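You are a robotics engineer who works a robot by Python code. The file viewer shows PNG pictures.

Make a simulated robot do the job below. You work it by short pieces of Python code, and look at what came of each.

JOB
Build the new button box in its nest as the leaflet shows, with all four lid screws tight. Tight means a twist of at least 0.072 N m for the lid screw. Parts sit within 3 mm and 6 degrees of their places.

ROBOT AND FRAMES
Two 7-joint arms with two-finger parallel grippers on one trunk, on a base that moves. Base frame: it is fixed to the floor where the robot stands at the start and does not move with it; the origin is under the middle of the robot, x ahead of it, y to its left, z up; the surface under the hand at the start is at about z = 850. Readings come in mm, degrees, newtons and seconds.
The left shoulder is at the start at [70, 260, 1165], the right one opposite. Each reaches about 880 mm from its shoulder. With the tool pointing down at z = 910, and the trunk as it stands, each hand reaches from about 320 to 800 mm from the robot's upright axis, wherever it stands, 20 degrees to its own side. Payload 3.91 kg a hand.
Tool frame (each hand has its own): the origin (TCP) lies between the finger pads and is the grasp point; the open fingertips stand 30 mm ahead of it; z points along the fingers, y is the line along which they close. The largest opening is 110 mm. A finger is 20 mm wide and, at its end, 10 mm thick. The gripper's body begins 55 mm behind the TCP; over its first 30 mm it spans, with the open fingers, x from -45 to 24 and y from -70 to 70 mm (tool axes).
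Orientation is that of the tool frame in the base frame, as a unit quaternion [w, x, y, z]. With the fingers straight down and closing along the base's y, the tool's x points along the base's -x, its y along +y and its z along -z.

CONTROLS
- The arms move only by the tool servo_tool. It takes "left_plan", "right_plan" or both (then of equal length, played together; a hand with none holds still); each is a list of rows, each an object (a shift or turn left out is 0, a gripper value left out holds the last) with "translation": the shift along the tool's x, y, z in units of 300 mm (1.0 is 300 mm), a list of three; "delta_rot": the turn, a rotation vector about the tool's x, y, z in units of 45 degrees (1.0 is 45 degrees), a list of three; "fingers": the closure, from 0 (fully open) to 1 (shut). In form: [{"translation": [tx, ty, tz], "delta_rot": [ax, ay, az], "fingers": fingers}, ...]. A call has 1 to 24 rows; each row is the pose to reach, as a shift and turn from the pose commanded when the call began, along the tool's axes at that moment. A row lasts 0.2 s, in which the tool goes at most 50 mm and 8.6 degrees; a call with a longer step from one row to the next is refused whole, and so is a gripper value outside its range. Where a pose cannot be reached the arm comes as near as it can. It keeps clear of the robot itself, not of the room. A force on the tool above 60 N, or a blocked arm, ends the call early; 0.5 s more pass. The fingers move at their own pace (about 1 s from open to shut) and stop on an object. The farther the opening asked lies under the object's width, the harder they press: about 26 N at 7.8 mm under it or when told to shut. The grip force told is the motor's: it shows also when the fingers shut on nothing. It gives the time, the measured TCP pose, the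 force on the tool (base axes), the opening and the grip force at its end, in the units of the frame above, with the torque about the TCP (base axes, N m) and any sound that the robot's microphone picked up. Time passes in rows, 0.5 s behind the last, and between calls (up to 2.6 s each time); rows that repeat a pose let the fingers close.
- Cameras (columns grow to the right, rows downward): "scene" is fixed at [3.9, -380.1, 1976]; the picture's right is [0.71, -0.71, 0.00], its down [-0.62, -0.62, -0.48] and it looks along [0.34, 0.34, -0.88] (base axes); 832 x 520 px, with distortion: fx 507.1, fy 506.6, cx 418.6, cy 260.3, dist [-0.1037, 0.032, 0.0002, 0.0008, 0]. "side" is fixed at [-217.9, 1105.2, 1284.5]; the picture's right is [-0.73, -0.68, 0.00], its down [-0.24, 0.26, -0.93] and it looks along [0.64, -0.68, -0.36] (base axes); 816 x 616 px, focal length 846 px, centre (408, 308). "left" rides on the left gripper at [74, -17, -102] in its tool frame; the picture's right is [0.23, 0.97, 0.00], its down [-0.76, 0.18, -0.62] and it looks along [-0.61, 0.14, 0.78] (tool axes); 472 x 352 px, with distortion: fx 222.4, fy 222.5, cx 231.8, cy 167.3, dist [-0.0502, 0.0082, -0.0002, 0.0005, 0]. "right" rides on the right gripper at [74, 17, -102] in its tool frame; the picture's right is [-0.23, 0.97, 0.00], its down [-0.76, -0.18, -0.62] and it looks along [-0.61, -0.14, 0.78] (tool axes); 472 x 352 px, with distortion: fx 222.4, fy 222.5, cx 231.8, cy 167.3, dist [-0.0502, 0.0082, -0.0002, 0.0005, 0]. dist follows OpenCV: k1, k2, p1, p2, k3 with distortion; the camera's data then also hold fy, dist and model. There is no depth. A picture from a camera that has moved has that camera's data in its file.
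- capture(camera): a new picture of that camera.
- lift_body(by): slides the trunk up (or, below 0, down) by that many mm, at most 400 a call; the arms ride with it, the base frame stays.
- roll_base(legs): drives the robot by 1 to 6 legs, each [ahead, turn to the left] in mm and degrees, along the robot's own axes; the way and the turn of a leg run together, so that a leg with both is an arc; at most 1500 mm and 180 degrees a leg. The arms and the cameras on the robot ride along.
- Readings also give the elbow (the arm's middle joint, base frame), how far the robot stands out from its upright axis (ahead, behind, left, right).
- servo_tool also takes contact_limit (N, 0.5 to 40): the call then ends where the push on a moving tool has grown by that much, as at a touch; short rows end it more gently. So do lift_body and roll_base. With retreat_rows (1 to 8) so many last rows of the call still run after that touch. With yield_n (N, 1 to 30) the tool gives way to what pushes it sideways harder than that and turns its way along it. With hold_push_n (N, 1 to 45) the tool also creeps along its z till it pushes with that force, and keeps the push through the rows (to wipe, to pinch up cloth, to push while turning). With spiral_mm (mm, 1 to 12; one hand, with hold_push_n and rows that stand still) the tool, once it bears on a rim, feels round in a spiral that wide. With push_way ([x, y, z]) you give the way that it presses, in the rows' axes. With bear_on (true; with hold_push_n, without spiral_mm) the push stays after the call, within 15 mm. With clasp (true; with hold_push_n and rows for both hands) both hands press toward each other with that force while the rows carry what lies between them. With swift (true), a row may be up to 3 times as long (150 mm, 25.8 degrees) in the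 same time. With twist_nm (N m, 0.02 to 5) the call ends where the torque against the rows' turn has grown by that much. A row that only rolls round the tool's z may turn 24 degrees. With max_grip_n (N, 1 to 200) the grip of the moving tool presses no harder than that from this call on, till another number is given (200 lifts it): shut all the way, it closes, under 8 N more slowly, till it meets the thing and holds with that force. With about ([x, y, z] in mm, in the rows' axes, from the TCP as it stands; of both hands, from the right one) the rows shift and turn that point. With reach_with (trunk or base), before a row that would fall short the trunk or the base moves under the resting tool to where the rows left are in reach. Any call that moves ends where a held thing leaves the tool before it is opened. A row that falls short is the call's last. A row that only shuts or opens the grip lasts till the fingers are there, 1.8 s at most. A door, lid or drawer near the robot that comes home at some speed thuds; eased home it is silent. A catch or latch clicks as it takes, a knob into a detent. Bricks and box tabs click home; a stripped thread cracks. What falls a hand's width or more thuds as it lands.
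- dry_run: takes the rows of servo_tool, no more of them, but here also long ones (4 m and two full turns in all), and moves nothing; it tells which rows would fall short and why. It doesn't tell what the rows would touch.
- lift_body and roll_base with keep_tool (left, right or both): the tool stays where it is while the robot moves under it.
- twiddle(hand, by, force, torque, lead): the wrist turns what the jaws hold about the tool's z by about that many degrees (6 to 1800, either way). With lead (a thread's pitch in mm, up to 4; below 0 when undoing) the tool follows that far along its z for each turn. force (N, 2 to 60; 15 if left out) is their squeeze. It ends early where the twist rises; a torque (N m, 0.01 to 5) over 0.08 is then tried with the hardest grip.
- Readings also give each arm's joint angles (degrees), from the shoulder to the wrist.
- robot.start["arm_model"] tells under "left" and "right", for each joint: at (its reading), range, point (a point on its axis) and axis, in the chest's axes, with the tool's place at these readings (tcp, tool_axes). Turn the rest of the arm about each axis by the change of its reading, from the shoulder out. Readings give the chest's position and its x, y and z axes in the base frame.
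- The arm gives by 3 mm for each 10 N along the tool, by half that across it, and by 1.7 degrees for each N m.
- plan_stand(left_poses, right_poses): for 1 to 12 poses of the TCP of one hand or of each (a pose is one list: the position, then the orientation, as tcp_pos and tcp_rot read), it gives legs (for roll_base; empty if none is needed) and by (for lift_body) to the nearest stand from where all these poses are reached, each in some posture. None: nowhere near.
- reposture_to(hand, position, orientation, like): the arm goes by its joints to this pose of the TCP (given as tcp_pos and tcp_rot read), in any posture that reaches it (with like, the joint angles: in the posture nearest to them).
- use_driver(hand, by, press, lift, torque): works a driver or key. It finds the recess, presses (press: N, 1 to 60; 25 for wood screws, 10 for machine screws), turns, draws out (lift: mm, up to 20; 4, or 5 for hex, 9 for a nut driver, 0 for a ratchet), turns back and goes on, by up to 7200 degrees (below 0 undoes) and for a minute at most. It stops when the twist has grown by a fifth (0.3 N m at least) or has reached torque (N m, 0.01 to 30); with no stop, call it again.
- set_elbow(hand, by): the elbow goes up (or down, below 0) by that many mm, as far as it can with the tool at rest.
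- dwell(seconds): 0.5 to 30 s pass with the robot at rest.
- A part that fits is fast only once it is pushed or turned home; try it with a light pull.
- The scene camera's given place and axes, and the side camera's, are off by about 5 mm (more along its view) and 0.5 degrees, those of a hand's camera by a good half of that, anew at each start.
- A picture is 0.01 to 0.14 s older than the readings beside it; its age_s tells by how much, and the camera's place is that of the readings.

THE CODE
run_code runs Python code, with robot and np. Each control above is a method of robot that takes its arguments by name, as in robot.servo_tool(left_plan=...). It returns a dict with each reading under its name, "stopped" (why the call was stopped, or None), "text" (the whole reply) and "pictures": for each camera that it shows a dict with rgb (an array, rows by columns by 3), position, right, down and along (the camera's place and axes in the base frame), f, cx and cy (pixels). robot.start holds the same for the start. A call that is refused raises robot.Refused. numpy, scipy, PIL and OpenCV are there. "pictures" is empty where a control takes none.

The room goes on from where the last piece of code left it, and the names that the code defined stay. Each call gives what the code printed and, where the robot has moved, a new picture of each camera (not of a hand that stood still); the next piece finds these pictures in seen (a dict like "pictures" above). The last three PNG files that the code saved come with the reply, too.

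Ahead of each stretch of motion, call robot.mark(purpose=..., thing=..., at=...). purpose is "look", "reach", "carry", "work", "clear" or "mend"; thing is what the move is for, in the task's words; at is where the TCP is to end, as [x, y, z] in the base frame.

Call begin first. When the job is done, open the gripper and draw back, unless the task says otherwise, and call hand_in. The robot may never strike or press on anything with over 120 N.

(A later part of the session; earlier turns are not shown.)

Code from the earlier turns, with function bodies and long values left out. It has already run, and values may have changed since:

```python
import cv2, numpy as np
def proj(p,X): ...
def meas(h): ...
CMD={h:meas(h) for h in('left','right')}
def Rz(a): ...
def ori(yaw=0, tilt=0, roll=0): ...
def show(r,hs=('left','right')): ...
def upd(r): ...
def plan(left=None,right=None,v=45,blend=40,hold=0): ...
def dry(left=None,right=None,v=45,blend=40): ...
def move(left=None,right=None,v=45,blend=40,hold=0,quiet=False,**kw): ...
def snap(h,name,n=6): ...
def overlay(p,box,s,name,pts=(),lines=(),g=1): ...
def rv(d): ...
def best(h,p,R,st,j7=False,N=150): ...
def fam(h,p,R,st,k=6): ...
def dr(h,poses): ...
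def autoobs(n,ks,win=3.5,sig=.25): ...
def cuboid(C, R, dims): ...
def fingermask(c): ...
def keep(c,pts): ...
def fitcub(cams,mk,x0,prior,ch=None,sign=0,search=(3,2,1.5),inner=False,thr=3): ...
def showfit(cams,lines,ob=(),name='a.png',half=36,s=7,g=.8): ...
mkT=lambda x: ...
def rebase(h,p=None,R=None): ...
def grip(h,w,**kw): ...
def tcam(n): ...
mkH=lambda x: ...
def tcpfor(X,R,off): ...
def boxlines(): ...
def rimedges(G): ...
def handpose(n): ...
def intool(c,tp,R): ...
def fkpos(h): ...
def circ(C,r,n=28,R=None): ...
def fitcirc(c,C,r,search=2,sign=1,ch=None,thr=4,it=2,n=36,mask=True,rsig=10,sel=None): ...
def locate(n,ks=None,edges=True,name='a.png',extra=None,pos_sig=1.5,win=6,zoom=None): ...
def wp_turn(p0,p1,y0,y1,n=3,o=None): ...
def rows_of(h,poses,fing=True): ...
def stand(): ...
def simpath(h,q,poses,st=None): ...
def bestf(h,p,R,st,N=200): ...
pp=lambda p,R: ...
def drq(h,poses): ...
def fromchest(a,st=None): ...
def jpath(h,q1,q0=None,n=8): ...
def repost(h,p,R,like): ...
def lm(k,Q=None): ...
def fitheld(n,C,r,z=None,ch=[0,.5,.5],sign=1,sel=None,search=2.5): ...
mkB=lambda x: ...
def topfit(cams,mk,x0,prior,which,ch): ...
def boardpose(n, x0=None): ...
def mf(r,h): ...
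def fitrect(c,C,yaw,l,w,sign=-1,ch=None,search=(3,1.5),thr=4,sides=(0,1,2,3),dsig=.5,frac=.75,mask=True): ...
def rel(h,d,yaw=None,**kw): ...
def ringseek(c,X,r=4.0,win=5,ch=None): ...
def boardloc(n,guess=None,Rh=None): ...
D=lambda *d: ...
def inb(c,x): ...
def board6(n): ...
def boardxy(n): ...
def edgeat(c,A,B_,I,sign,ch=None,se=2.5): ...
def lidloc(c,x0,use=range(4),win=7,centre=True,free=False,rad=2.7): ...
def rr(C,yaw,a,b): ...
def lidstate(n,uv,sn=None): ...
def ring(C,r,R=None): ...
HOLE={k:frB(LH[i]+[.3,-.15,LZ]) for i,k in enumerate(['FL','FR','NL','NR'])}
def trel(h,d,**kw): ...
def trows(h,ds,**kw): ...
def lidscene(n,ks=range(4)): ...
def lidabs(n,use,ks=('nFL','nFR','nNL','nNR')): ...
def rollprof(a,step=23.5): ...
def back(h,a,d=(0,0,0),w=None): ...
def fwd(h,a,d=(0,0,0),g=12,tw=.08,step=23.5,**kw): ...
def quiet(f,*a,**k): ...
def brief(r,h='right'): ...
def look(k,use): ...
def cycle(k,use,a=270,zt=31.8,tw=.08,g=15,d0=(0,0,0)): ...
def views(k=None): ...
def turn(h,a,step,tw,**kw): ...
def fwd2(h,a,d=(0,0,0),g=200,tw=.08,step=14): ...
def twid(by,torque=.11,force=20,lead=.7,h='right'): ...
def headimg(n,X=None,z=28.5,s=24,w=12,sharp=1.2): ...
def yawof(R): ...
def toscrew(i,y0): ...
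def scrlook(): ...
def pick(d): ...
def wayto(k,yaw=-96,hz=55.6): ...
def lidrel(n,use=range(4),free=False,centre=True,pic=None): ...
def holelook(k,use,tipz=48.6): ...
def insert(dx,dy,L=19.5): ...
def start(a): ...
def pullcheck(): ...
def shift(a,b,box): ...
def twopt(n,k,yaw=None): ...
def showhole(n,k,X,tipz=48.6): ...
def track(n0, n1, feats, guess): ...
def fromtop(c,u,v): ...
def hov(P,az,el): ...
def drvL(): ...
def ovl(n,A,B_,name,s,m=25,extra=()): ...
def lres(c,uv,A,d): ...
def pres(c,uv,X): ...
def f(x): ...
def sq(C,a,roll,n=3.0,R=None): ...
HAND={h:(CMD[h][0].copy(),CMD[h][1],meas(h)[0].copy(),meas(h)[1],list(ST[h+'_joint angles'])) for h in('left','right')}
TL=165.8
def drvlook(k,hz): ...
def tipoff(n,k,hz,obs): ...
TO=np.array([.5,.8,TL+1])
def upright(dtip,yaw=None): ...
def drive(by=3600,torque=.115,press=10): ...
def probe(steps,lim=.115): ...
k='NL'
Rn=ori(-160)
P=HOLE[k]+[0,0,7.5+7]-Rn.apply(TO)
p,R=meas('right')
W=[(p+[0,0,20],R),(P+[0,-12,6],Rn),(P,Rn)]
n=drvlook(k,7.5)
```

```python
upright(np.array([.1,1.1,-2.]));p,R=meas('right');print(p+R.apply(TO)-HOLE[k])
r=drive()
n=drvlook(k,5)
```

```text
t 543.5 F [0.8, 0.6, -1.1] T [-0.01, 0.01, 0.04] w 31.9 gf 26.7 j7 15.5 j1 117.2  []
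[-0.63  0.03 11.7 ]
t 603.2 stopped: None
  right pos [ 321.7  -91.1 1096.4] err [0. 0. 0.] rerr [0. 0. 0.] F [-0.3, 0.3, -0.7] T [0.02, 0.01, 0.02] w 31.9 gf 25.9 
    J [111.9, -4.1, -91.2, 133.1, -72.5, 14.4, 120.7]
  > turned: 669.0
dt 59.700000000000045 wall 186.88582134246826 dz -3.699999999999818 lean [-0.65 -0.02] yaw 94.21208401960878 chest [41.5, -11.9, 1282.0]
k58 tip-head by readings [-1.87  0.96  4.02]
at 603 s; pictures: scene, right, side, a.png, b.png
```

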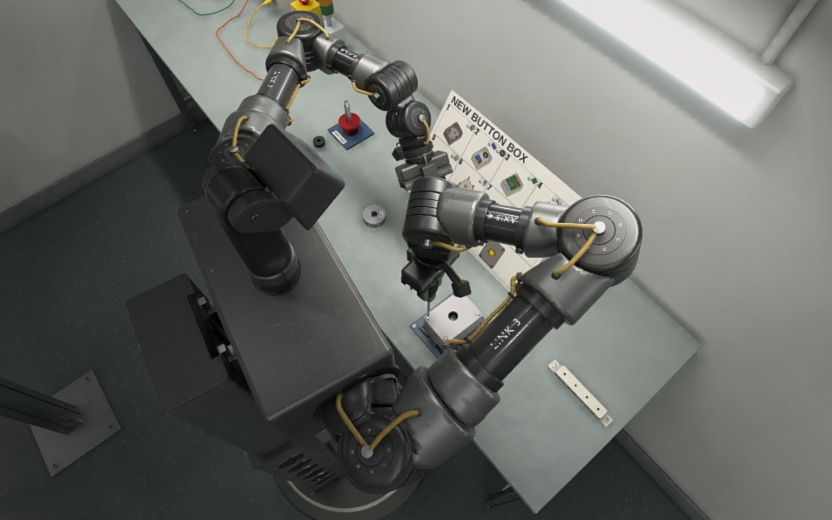

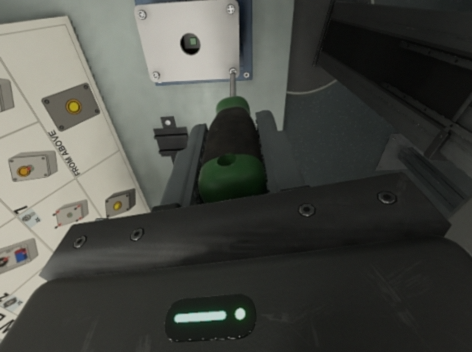

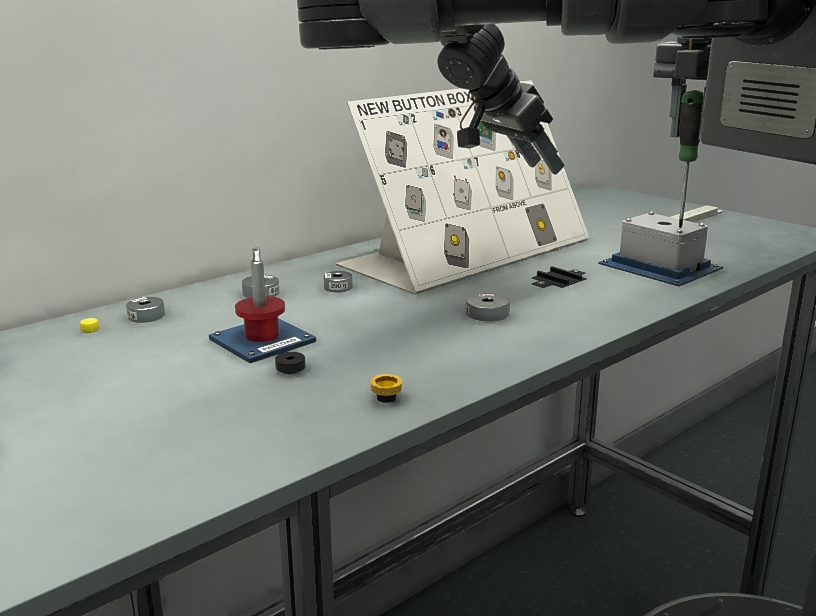

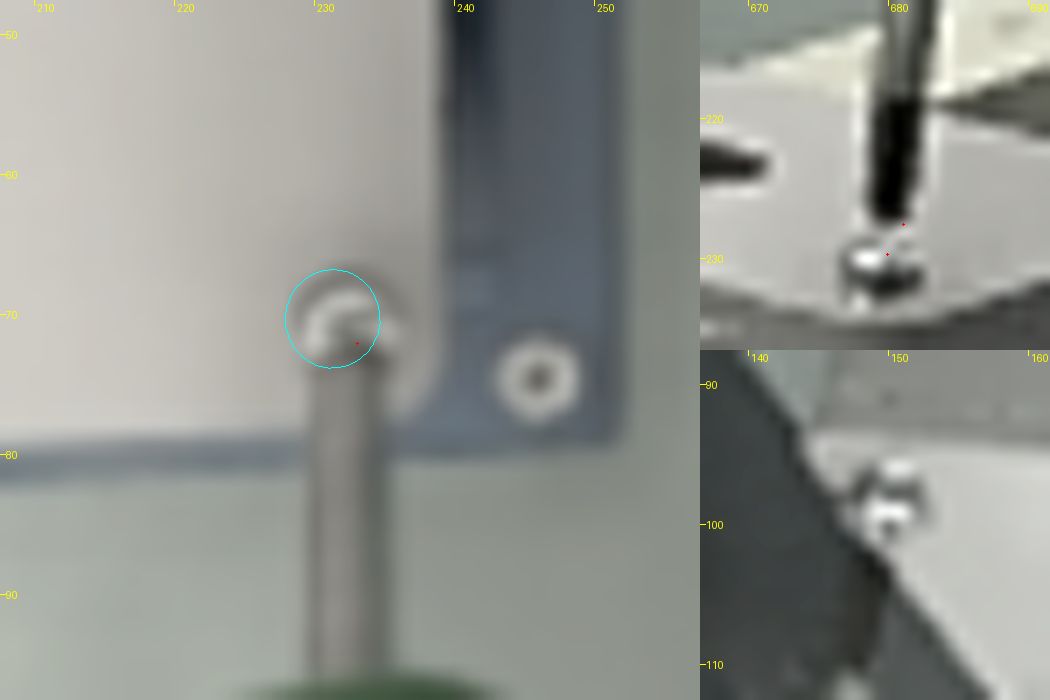

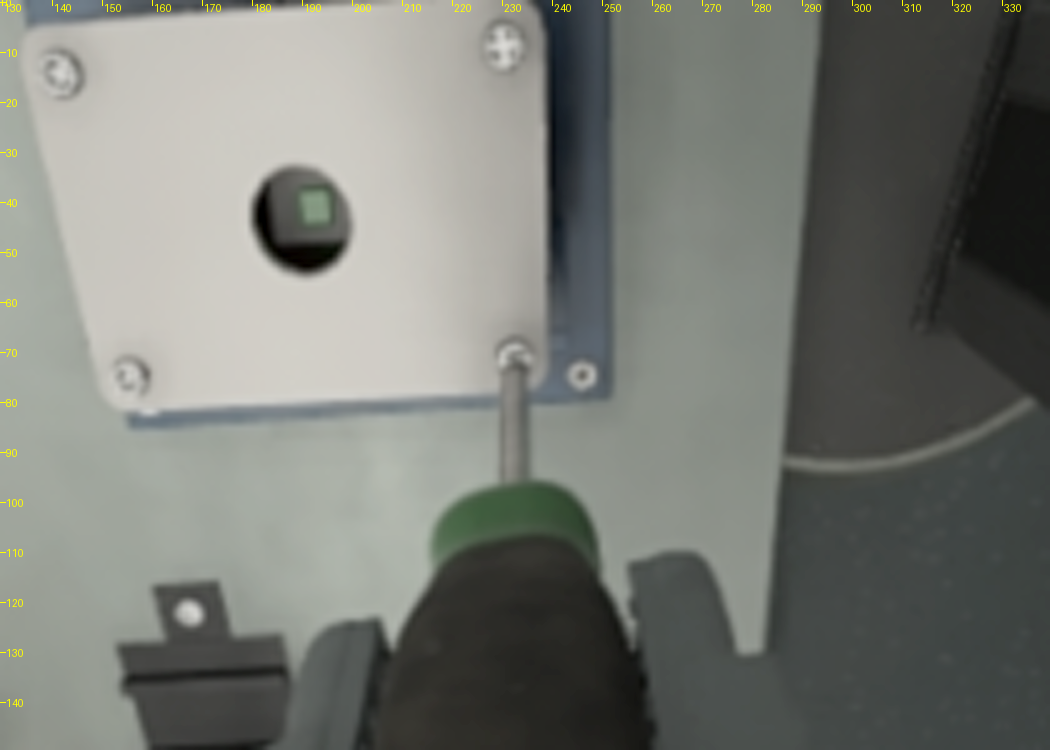

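```python
r=drive()
n=drvlook(k,3)
```

```text
t 636.2 stopped: the twist has grown
  right pos [ 322.1  -90.5 1090.6] err [0. 0. 0.] rerr [0. 0. 0.] F [-0.8, 0.6, 0.6] T [-0.05, 0.01, -0.02] w 31.9 gf 26.4 
    J [113.0, -4.9, -93.7, 132.9, -70.2, 13.6, -45.7]
  > turned: 576.0
  > stopped: the twist has grown
dt 33.0 wall 87.96851849555969 dz -5.800000000000182 lean [-0.54 -0.61] yaw -99.32948225301817 chest [42.0, -10.9, 1280.3]
k59 tip-head by readings [0.48 0.79 0.2 ]
at 636 s; pictures: scene, right, side, a.png, b.png
```

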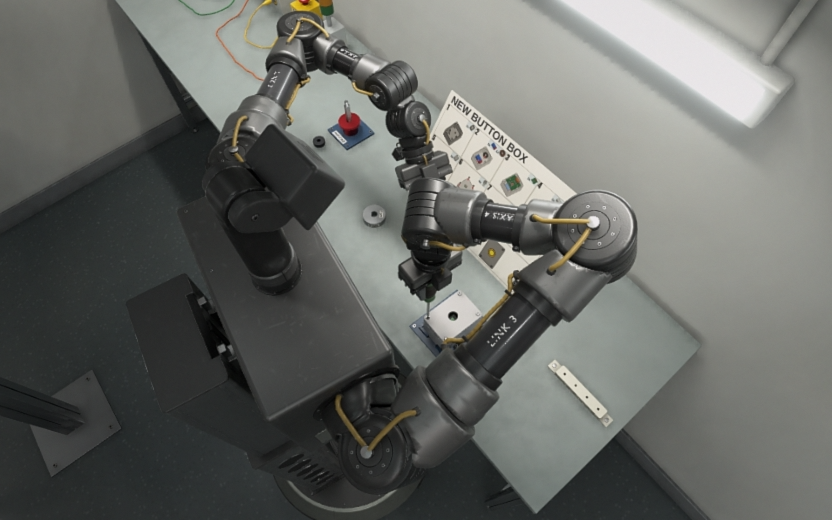

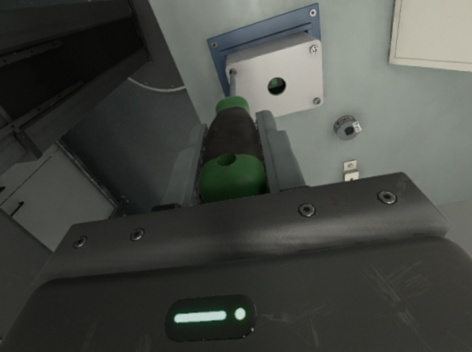

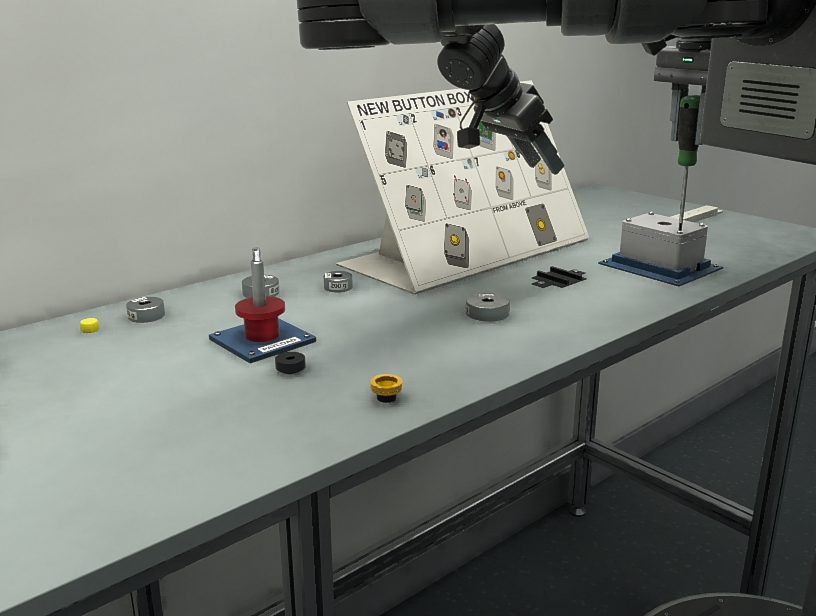

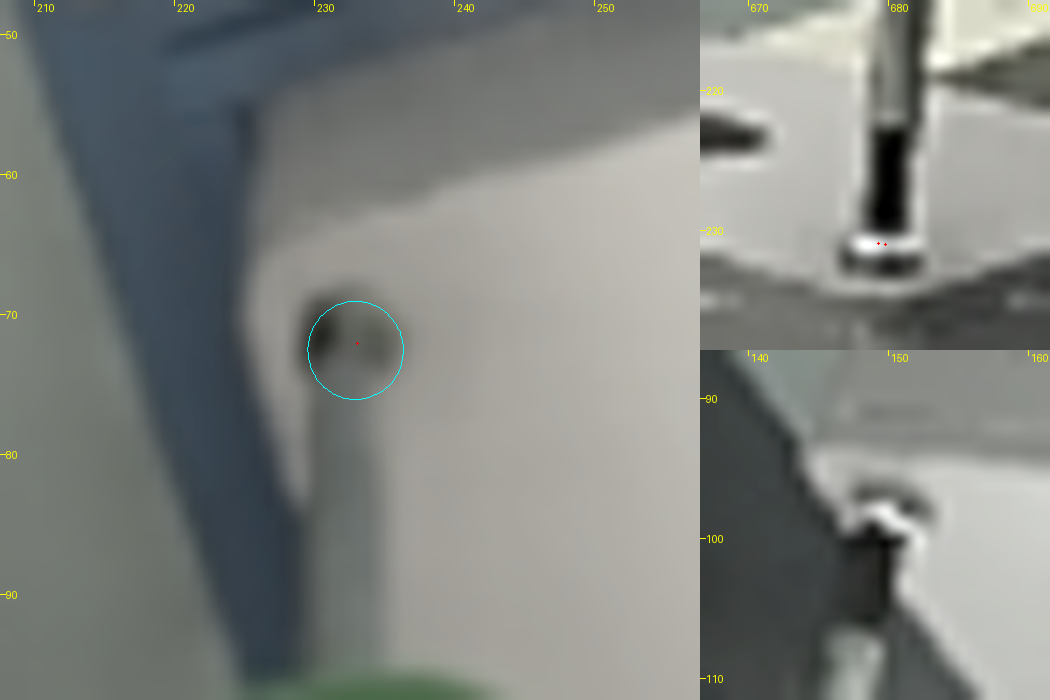

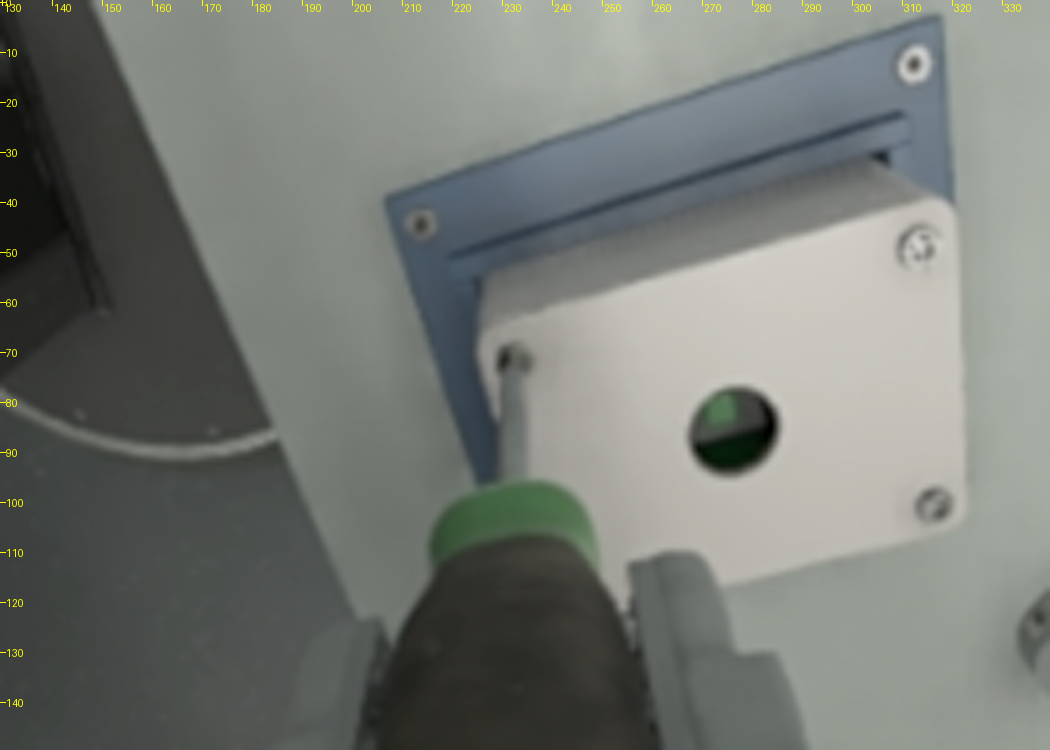

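```python
k='FR';Rn=ori(-130);P=HOLE[k]+[0,0,3.5+7]-Rn.apply(TO)
robot.mark(purpose='reach',thing='far-right lid screw, with the screwdriver',at=P.tolist())
p,R=meas('right')
W=[(p+[0,0,17],R),(P+[-10,8,6],Rn),(P,Rn)]
r=dry(right=W,v=20,blend=10)
if 'every row' in r['text']:
    r=move(right=W,v=20,blend=10);print(meas('right')[0]-P)
    n=drvlook(k,3.5)
```

```text
13 rows: every row is in reach
t 639.2 stopped: None
  right pos [ 406.6 -164.1 1098.1] err [ 1.27  0.29 -0.8 ] rerr [ 0.05 -0.1  -0.35] F [-0.4, -0.1, -1.6] T [0.0, 0.03, -0.02] w 31.9 gf 25.8 
    J [114.7, 8.6, -102.5, 123.5, -69.2, 15.5, -38.8]
  > right joints allow a turn about the tool's z of: [210.0, -130.0]
[ 1.27  0.29 -0.8 ]
k60 tip-head by readings [1.57 0.42 7.2 ]
at 639 s; pictures: scene, right, side, a.png, b.png
```

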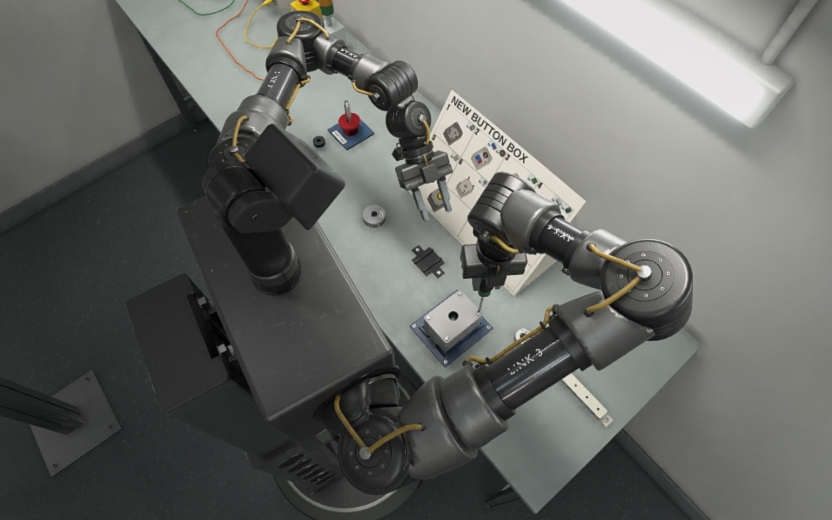

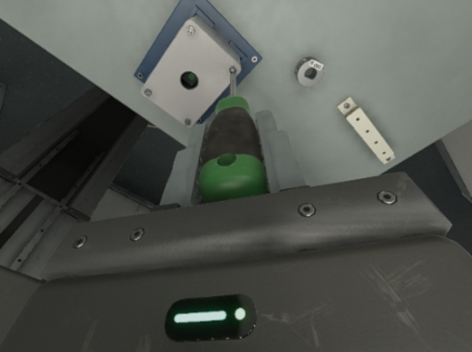

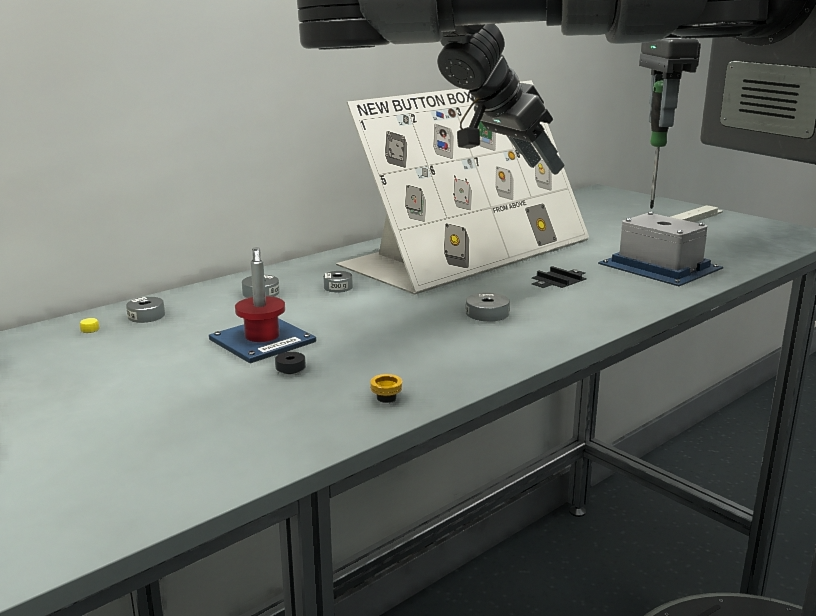

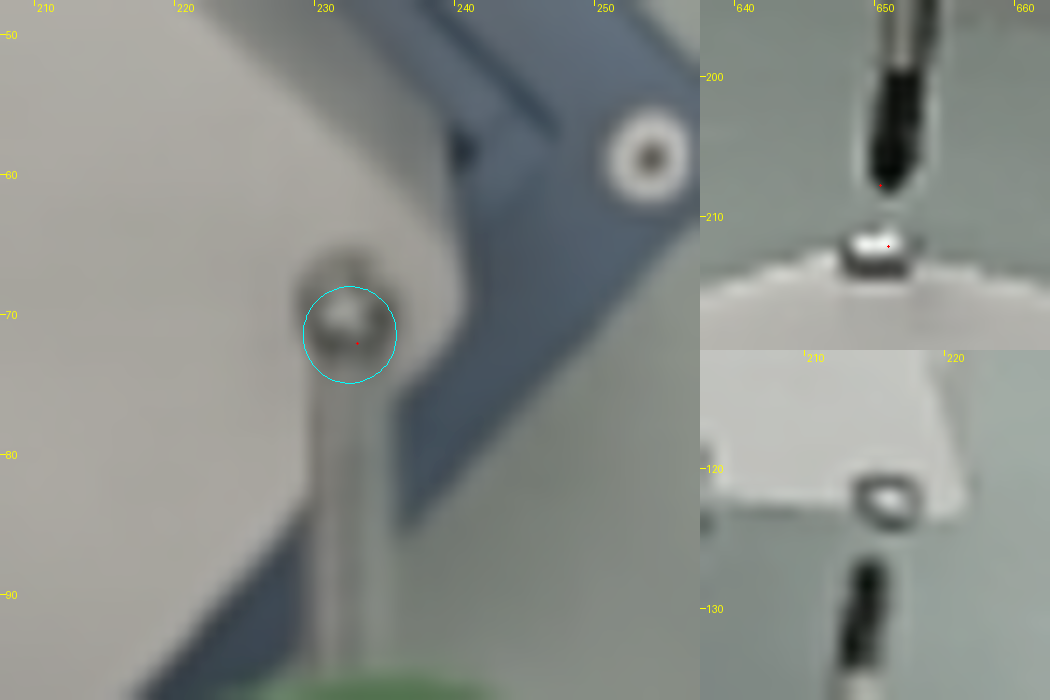

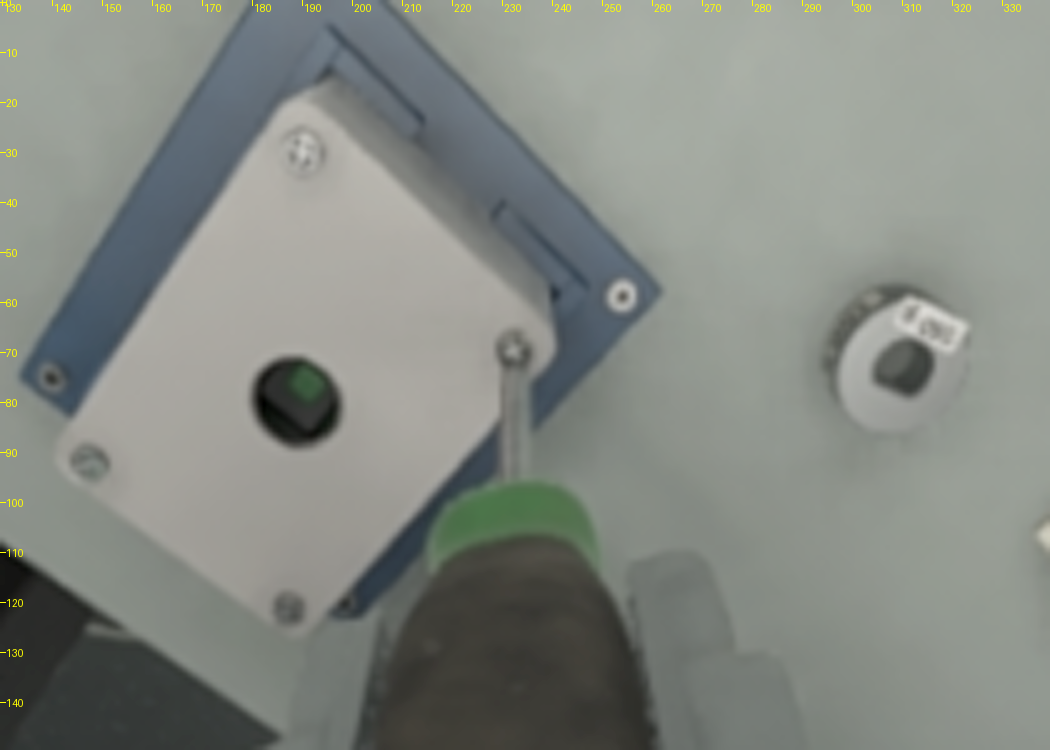

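```python
x=tipoff(n,k,3.5,{'':((232.7,71.5),(232.3,69.6),(.3,1.5)),'e':((651.0,208.3),(650.2,211.7),(.3,.6)),'l':((214.8,126.5),(215.9,122.7),(.3,.6))})
```

```text
tip-head [-0.6  -0.83  6.24] res [-0.43  0.27  0.56 -0.54  0.97 -0.43]
at 639 s; pictures: none, as the robot has not moved
```

```python
r=drive(by=720)
n=drvlook(k,3)
```

```text
t 661.6 stopped: the twist has grown
  right pos [ 409.4 -162.3 1089.6] err [0. 0. 0.] rerr [0. 0. 0.] F [0.1, -0.4, 0.6] T [-0.01, 0.03, 0.01] w 31.9 gf 26.0 
    J [109.9, 8.4, -98.3, 122.1, -75.1, 14.4, 43.9]
  > turned: 4.0
  > stopped: the twist has grown
dt 22.399999999999977 wall 76.51228785514832 dz -8.5 lean [-0.61 -0.41] yaw 145.9193201620896 chest [42.2, -11.1, 1280.5]
k61 tip-head by readings [ 1.35  0.08 -0.78]
at 662 s; pictures: scene, right, side, a.png, b.png
```

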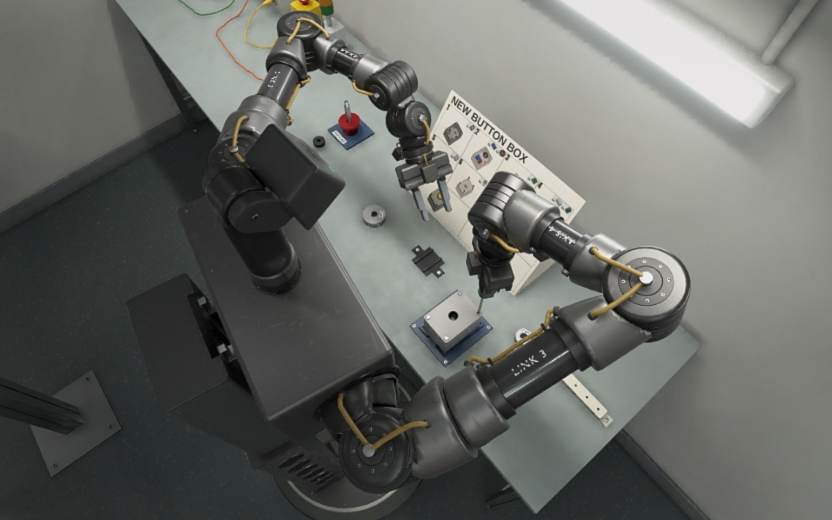

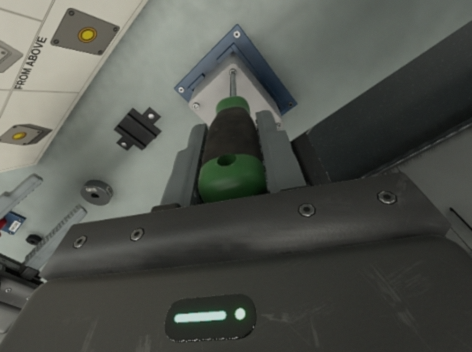

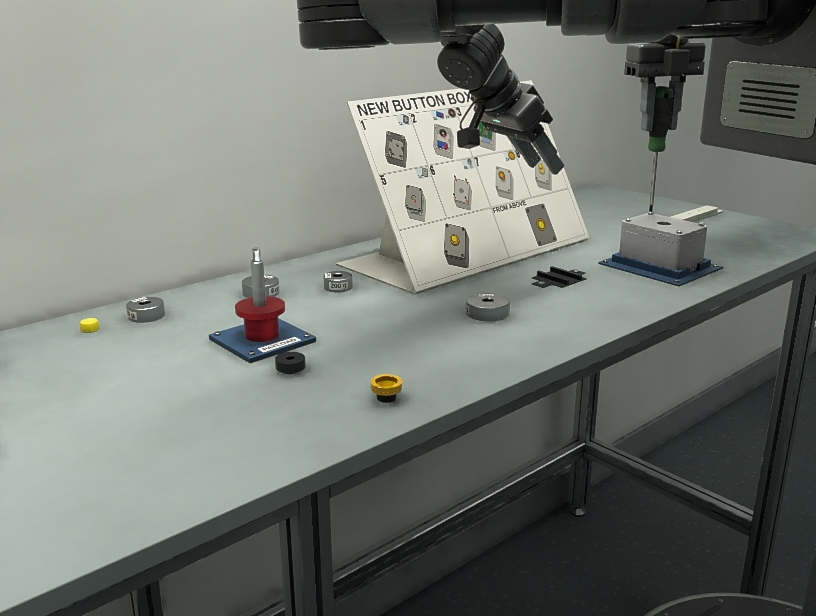

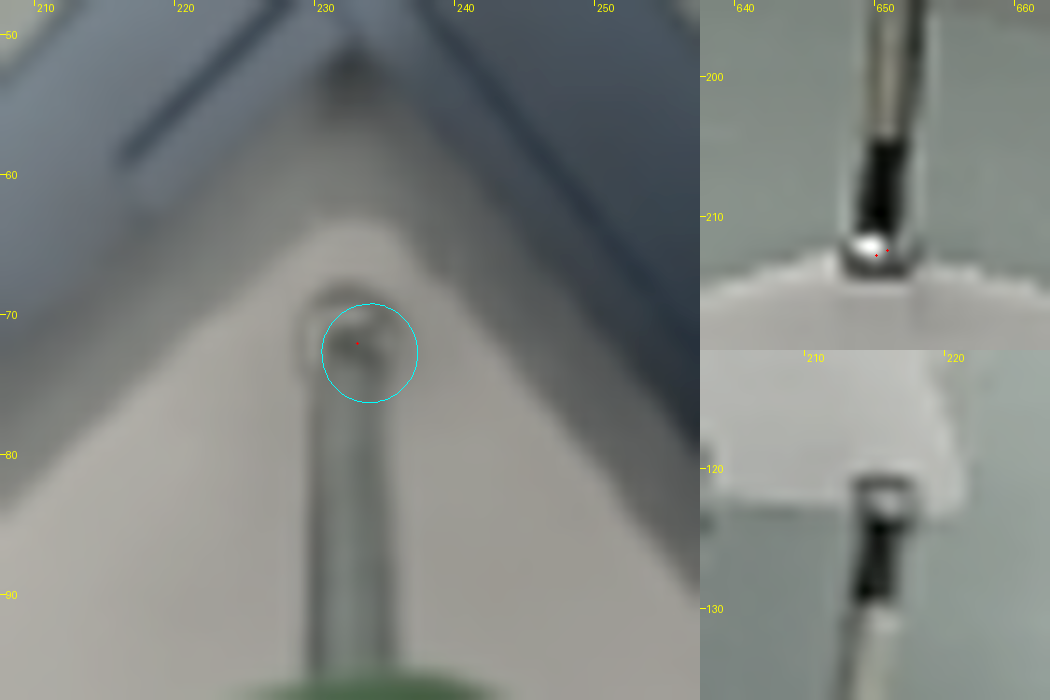

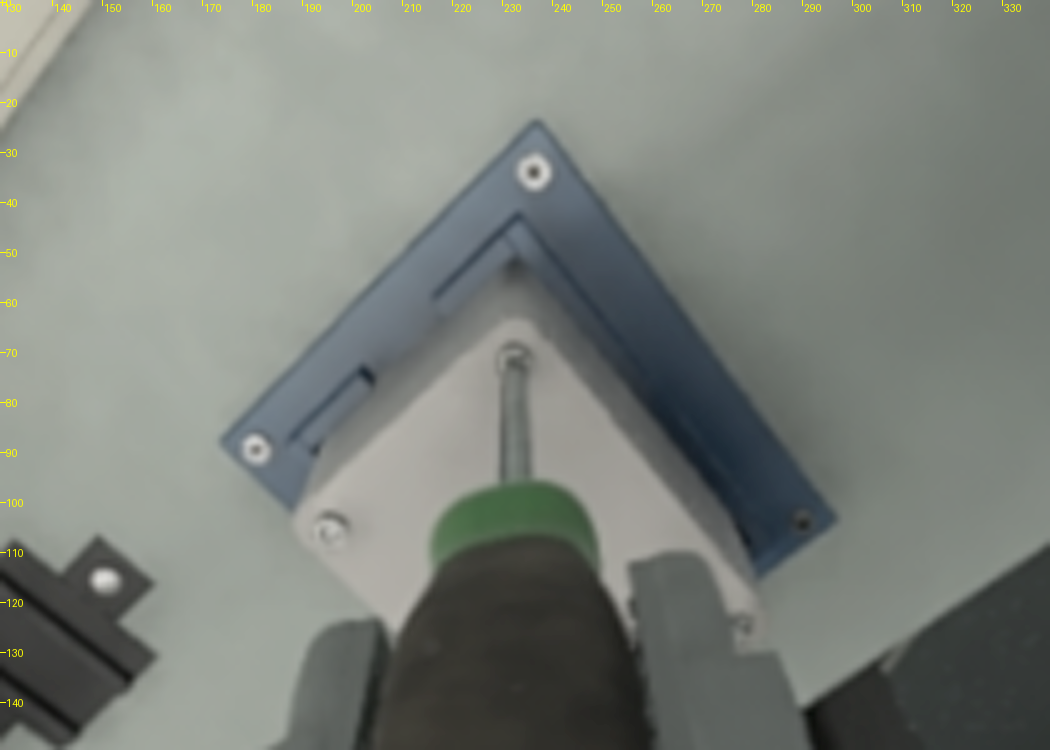

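```python
def twistnow(r):
    R=meas('right')[1];T=R.inv().apply(r['right_torque']);F=R.inv().apply(r['right_contact_force']);return -(T[2]-np.cross(TO/1000,F)[2])
robot.mark(purpose='work',thing='far-right lid screw',at=meas('right')[0].tolist())
y0=yawof(meas('right')[1])
rows=[(0,0,0,0)]*3+[(0,0,0,1.2),(0,0,0,2.6),(0,0,0,3.6)]+[(0,0,0,3.6+.45*i) for i in range(1,19)]
r=quiet(trows,'right',rows,hold_push_n=10,bear_on=True,twist_nm=.09);brief(r)
print('turned',(y0-yawof(meas('right')[1])+180)%360-180,'twist',twistnow(r),meas('right')[0]);print([l for l in r['text'].split('\n') if 'stopped' in l or 'heard' in l])
```

```text
t 665.7 F [-0.1, 0.4, 0.3] T [0.0, 0.05, 0.06] w 31.9 gf 26.2 j7 49.4 j1 109.7 stopped in row 13 (right hand): the torque grew by the amount asked; the commanded pose is now the measured one []
turned 5.327835502351945 twist 0.060603081789019055 [ 408.2 -161.3 1089. ]
['stopped in row 13 (right hand): the torque grew by the amount asked; the commanded pose is now the measured one']
at 666 s; pictures: scene, right, side
```

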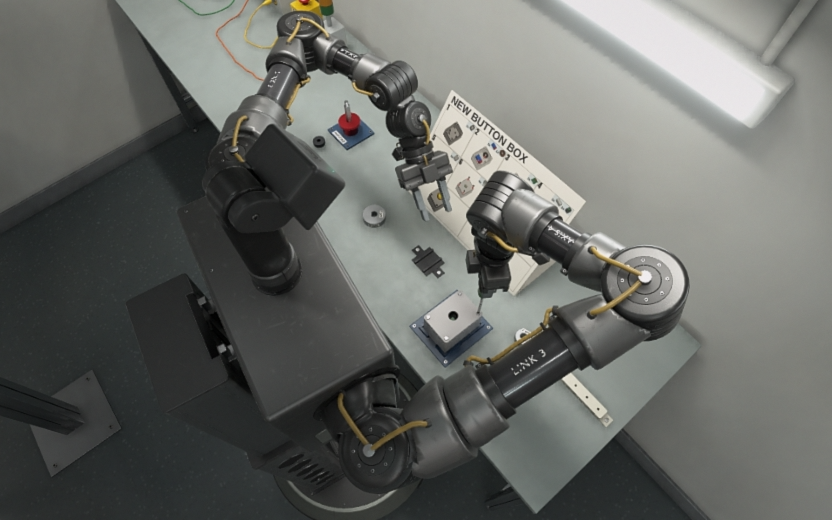

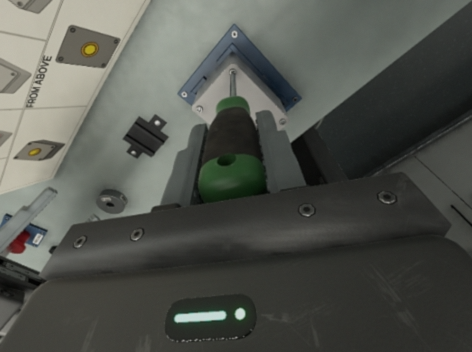

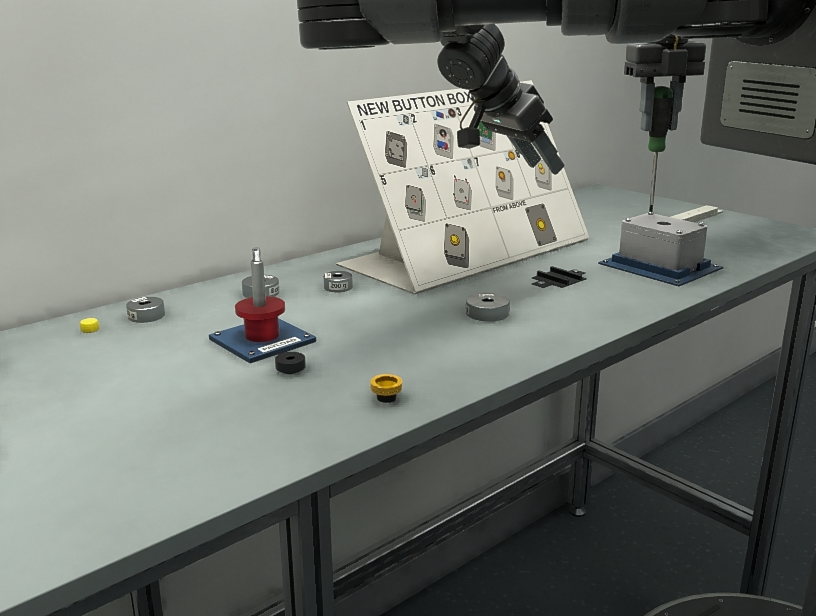

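```python
o=probe([1.0],lim=.1)
```

```text
cmd 1.0 turned 0.6 twist 0.23 F [-1.1, -0.7, 7.7] z 1088.9  []
at 667 s; pictures: scene, side
```

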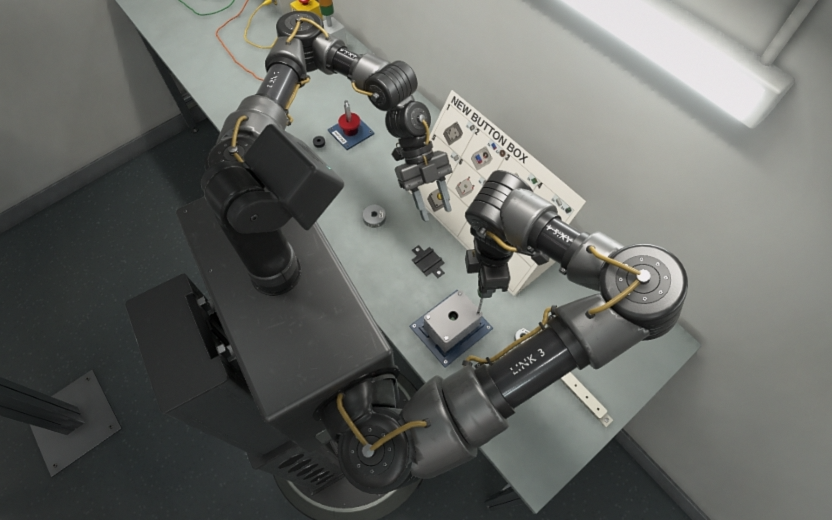

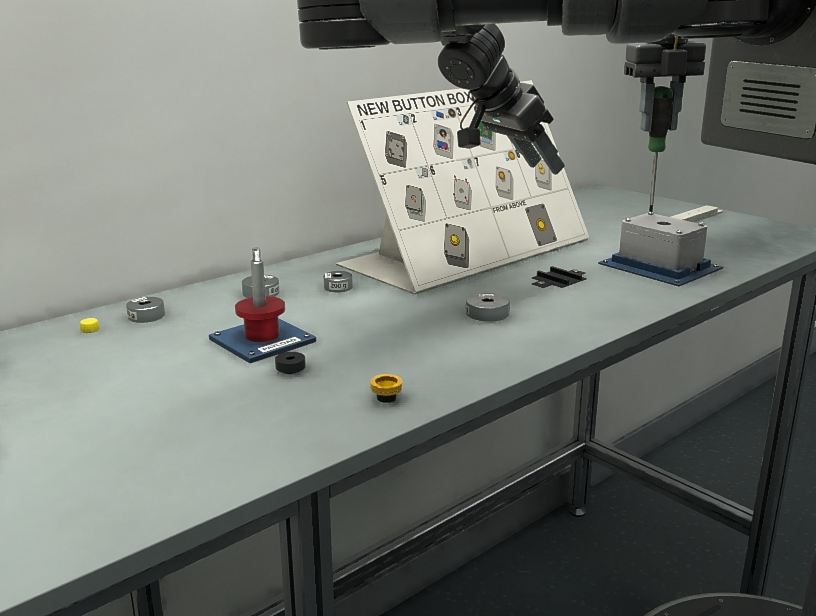

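```python
import linecache
print(drive.__code__.co_filename, hov.__code__.co_filename)
ks=[k_ for k_ in linecache.cache if k_.startswith(drive.__code__.co_filename[:5])];print(len(ks),ks[-5:])
for h in HAND: print(h,[np.round(x.as_rotvec() if hasattr(x,'as_rotvec') else x,2) for x in HAND[h]])
```

```text
code170 code154
104 ['code188', 'code189', 'code190', 'code191', 'code192']
left [array([ 484.37,   23.45, 1001.85]), array([ 2.12,  1.54, -0.77]), array([ 477.2,   25.3, 1005.3]), array([ 2.13,  1.53, -0.77]), array([ 80.4,  49.9, -93. , 124.9, -47.6,   3.4,  67.7])]
right [array([ 460.43,  -24.57, 1022.47]), array([-1.56,  1.75,  0.54]), array([ 461.5,  -24.3, 1023.2]), array([-1.56,  1.74,  0.54]), array([ 79.7,  17.3, -95.7, 117.2, -35.6, -18.8,  77.1])]
at 667 s; pictures: none, as the robot has not moved
```

```python
p,R=meas('right');CMD['right']=(p,R)
R1=R*Rz(-4)
WR=[(p+[0,0,4],R1),(p+[0,0,24],R1),([438,-78,1094],ori(112,24)),(HAND['right'][0],HAND['right'][1])]
dry(right=WR,v=36,blend=18);PP,_=plan(right=WR,v=36,blend=18)
pL,RL=meas('left')
for p_,R_,o_ in PP['right']:
    T=p_+R_.apply([0,0,TL]);print(p_.round(),round(yawof(R_)),'tip',T.round(),'tip in left',RL.inv().apply(T-pL).round(),'tcp in left',RL.inv().apply(p_-pL).round())
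```

```text
16 rows: every row is in reach
[ 407. -160. 1091.] 142 tip [ 406. -162.  926.] tip in left [-104.   -8.  241.] tcp in left [-208.   -7.  112.]
[ 408. -159. 1110.] 144 tip [ 406. -161.  944.] tip in left [-115.   -9.  227.] tcp in left [-219.   -6.   98.]
[ 412. -148. 1110.] 139 tip [ 405. -142.  945.] tip in left [-101.  -16.  214.] tcp in left [-210.   -6.   90.]
[ 417. -136. 1107.] 135 tip [ 404. -120.  943.] tip in left [-84. -24. 203.] tcp in left [-198.   -6.   83.]
[ 421. -123. 1104.] 130 tip [404. -97. 941.] tip in left [-67. -31. 190.] tcp in left [-186.   -5.   77.]
[ 426. -111. 1102.] 125 tip [405. -75. 941.] tip in left [-50. -37. 176.] tcp in left [-174.   -5.   71.]
[ 430.  -98. 1099.] 120 tip [407. -52. 941.] tip in left [-33. -42. 162.] tcp in left [-162.   -4.   65.]
[ 435.  -86. 1096.] 115 tip [410. -30. 942.] tip in left [-16. -47. 147.] tcp in left [-150.   -4.   58.]
[ 439.  -75. 1090.] 111 tip [417.  -8. 940.] tip in left [  2. -47. 134.] tcp in left [-137.   -3.   55.]
[ 443.  -67. 1079.] 107 tip [428.  12. 934.] tip in left [ 23. -43. 125.] tcp in left [-123.   -3.   58.]
[ 446.  -59. 1068.] 104 tip [441.  30. 928.] tip in left [ 43. -37. 115.] tcp in left [-110.   -2.   61.]
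[ 450.  -51. 1057.] 100 tip [454.  48. 924.] tip in left [ 62. -30. 105.] tcp in left [-96.  -2.  64.]
[ 453.  -42. 1046.] 97 tip [468.  64. 920.] tip in left [ 80. -22.  95.] tcp in left [-82.  -1.  66.]
[ 456.  -34. 1036.] 94 tip [482.  79. 917.] tip in left [ 96. -14.  86.] tcp in left [-68.  -1.  69.]
[ 459.  -28. 1027.] 91 tip [493.  90. 915.] tip in left [108.  -6.  79.] tcp in left [-58.  -0.  71.]
[ 460.  -25. 1022.] 89 tip [499.  95. 914.] tip in left [114.  -2.  75.] tcp in left [-52.   0.  72.]
at 667 s; pictures: scene, side
```

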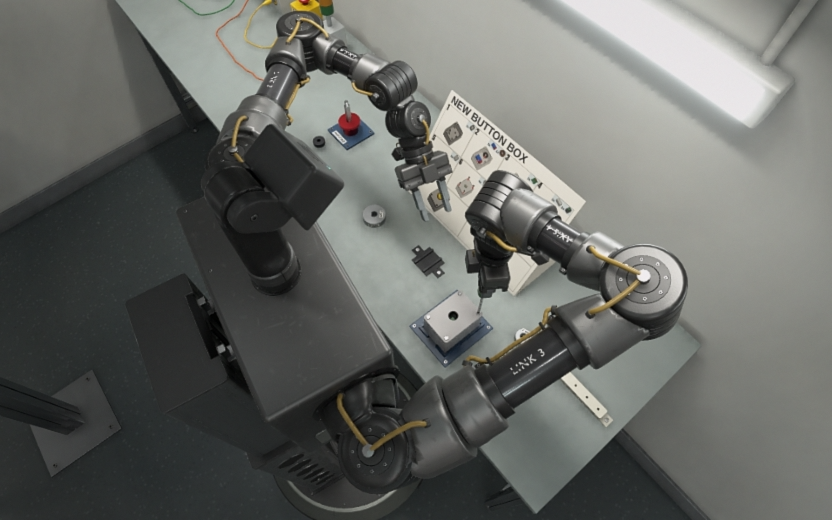

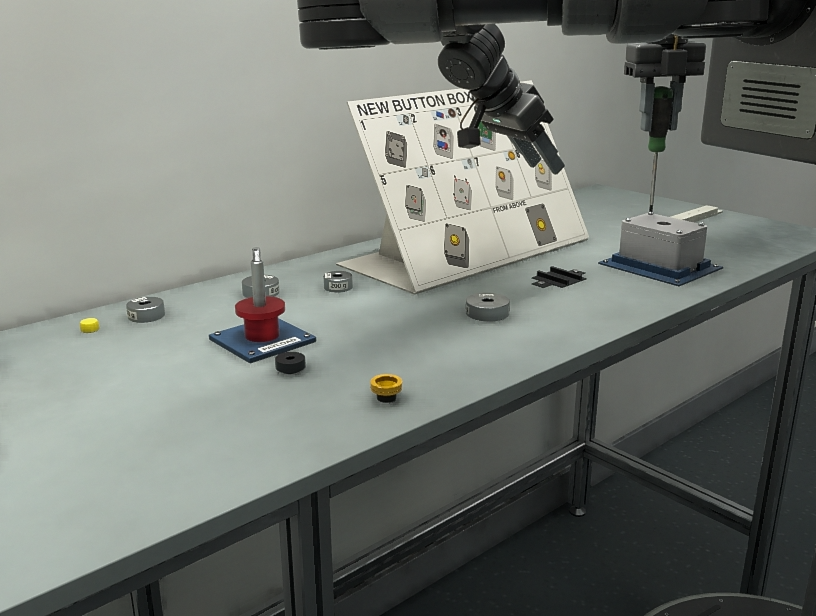

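```python
robot.mark(purpose='carry',thing='screwdriver',at=HAND['right'][0].tolist())
P_=[(p+[0,0,1],R*Rz(-2),None),(p+[0,0,5],R1,None),(p+[0,0,13],R1,None),(p+[0,0,23],R1,None)]+[(a+[0,0,3*max(0,1-i/8)],b,None) for i,(a,b,c) in enumerate(PP['right'][2:])]
r=upd(robot.servo_tool(right_plan=rows_of('right',P_)));CMD['right']=P_[-1][:2];show(r)
quiet(snap,'left','v7',8);quiet(snap,'right','u7',8);quiet(snap,'side','eu7',6)
pL,RL=meas('left');pm,Rm=meas('right')
A=RL.inv().apply(pm+Rm.apply([0,.6,-36])-pL);B_=RL.inv().apply(pm+Rm.apply([.5,.8,TL])-pL);print(A,B_)
ct=tcam('v7');overlay(ct,(130,0,340,220),4,'a.png',lines=[[A,B_]],pts=list(proj(ct,[A,B_])),g=.8)
ct=tcam('v6');overlay(ct,(130,0,340,220),4,'b.png',lines=[[[-87.3,0,23.5],[112.7,0,23.5]]],g=.8);0
```

```text
t 671.0 stopped: None
  left pos [ 487.5   56.7 1044.7] err [-6.8   2.68  4.54] rerr [ 0.04 -0.52 -0.52] F [-0.3, -0.5, -0.4] T [-0.03, 0.02, 0.02] w 45.5 gf 0.0 
    J [85.4, 55.3, -90.4, 126.8, -51.1, 10.4, 69.0]
  right pos [ 463.   -26.8 1019.8] err [ 2.57 -2.23 -2.67] rerr [ 0.26  0.2  -0.54] F [-0.1, 0.6, -0.7] T [-0.01, 0.0, -0.03] w 31.9 gf 26.3 
    J [78.3, 17.9, -93.9, 116.8, -37.0, -18.5, 77.0]
  > right joints allow a turn about the tool's z of: [100.0, -260.0]
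[-86.85   2.82  74.46] [114.92   0.93  77.64]
at 671 s; pictures: scene, right, side, a.png, b.png
```

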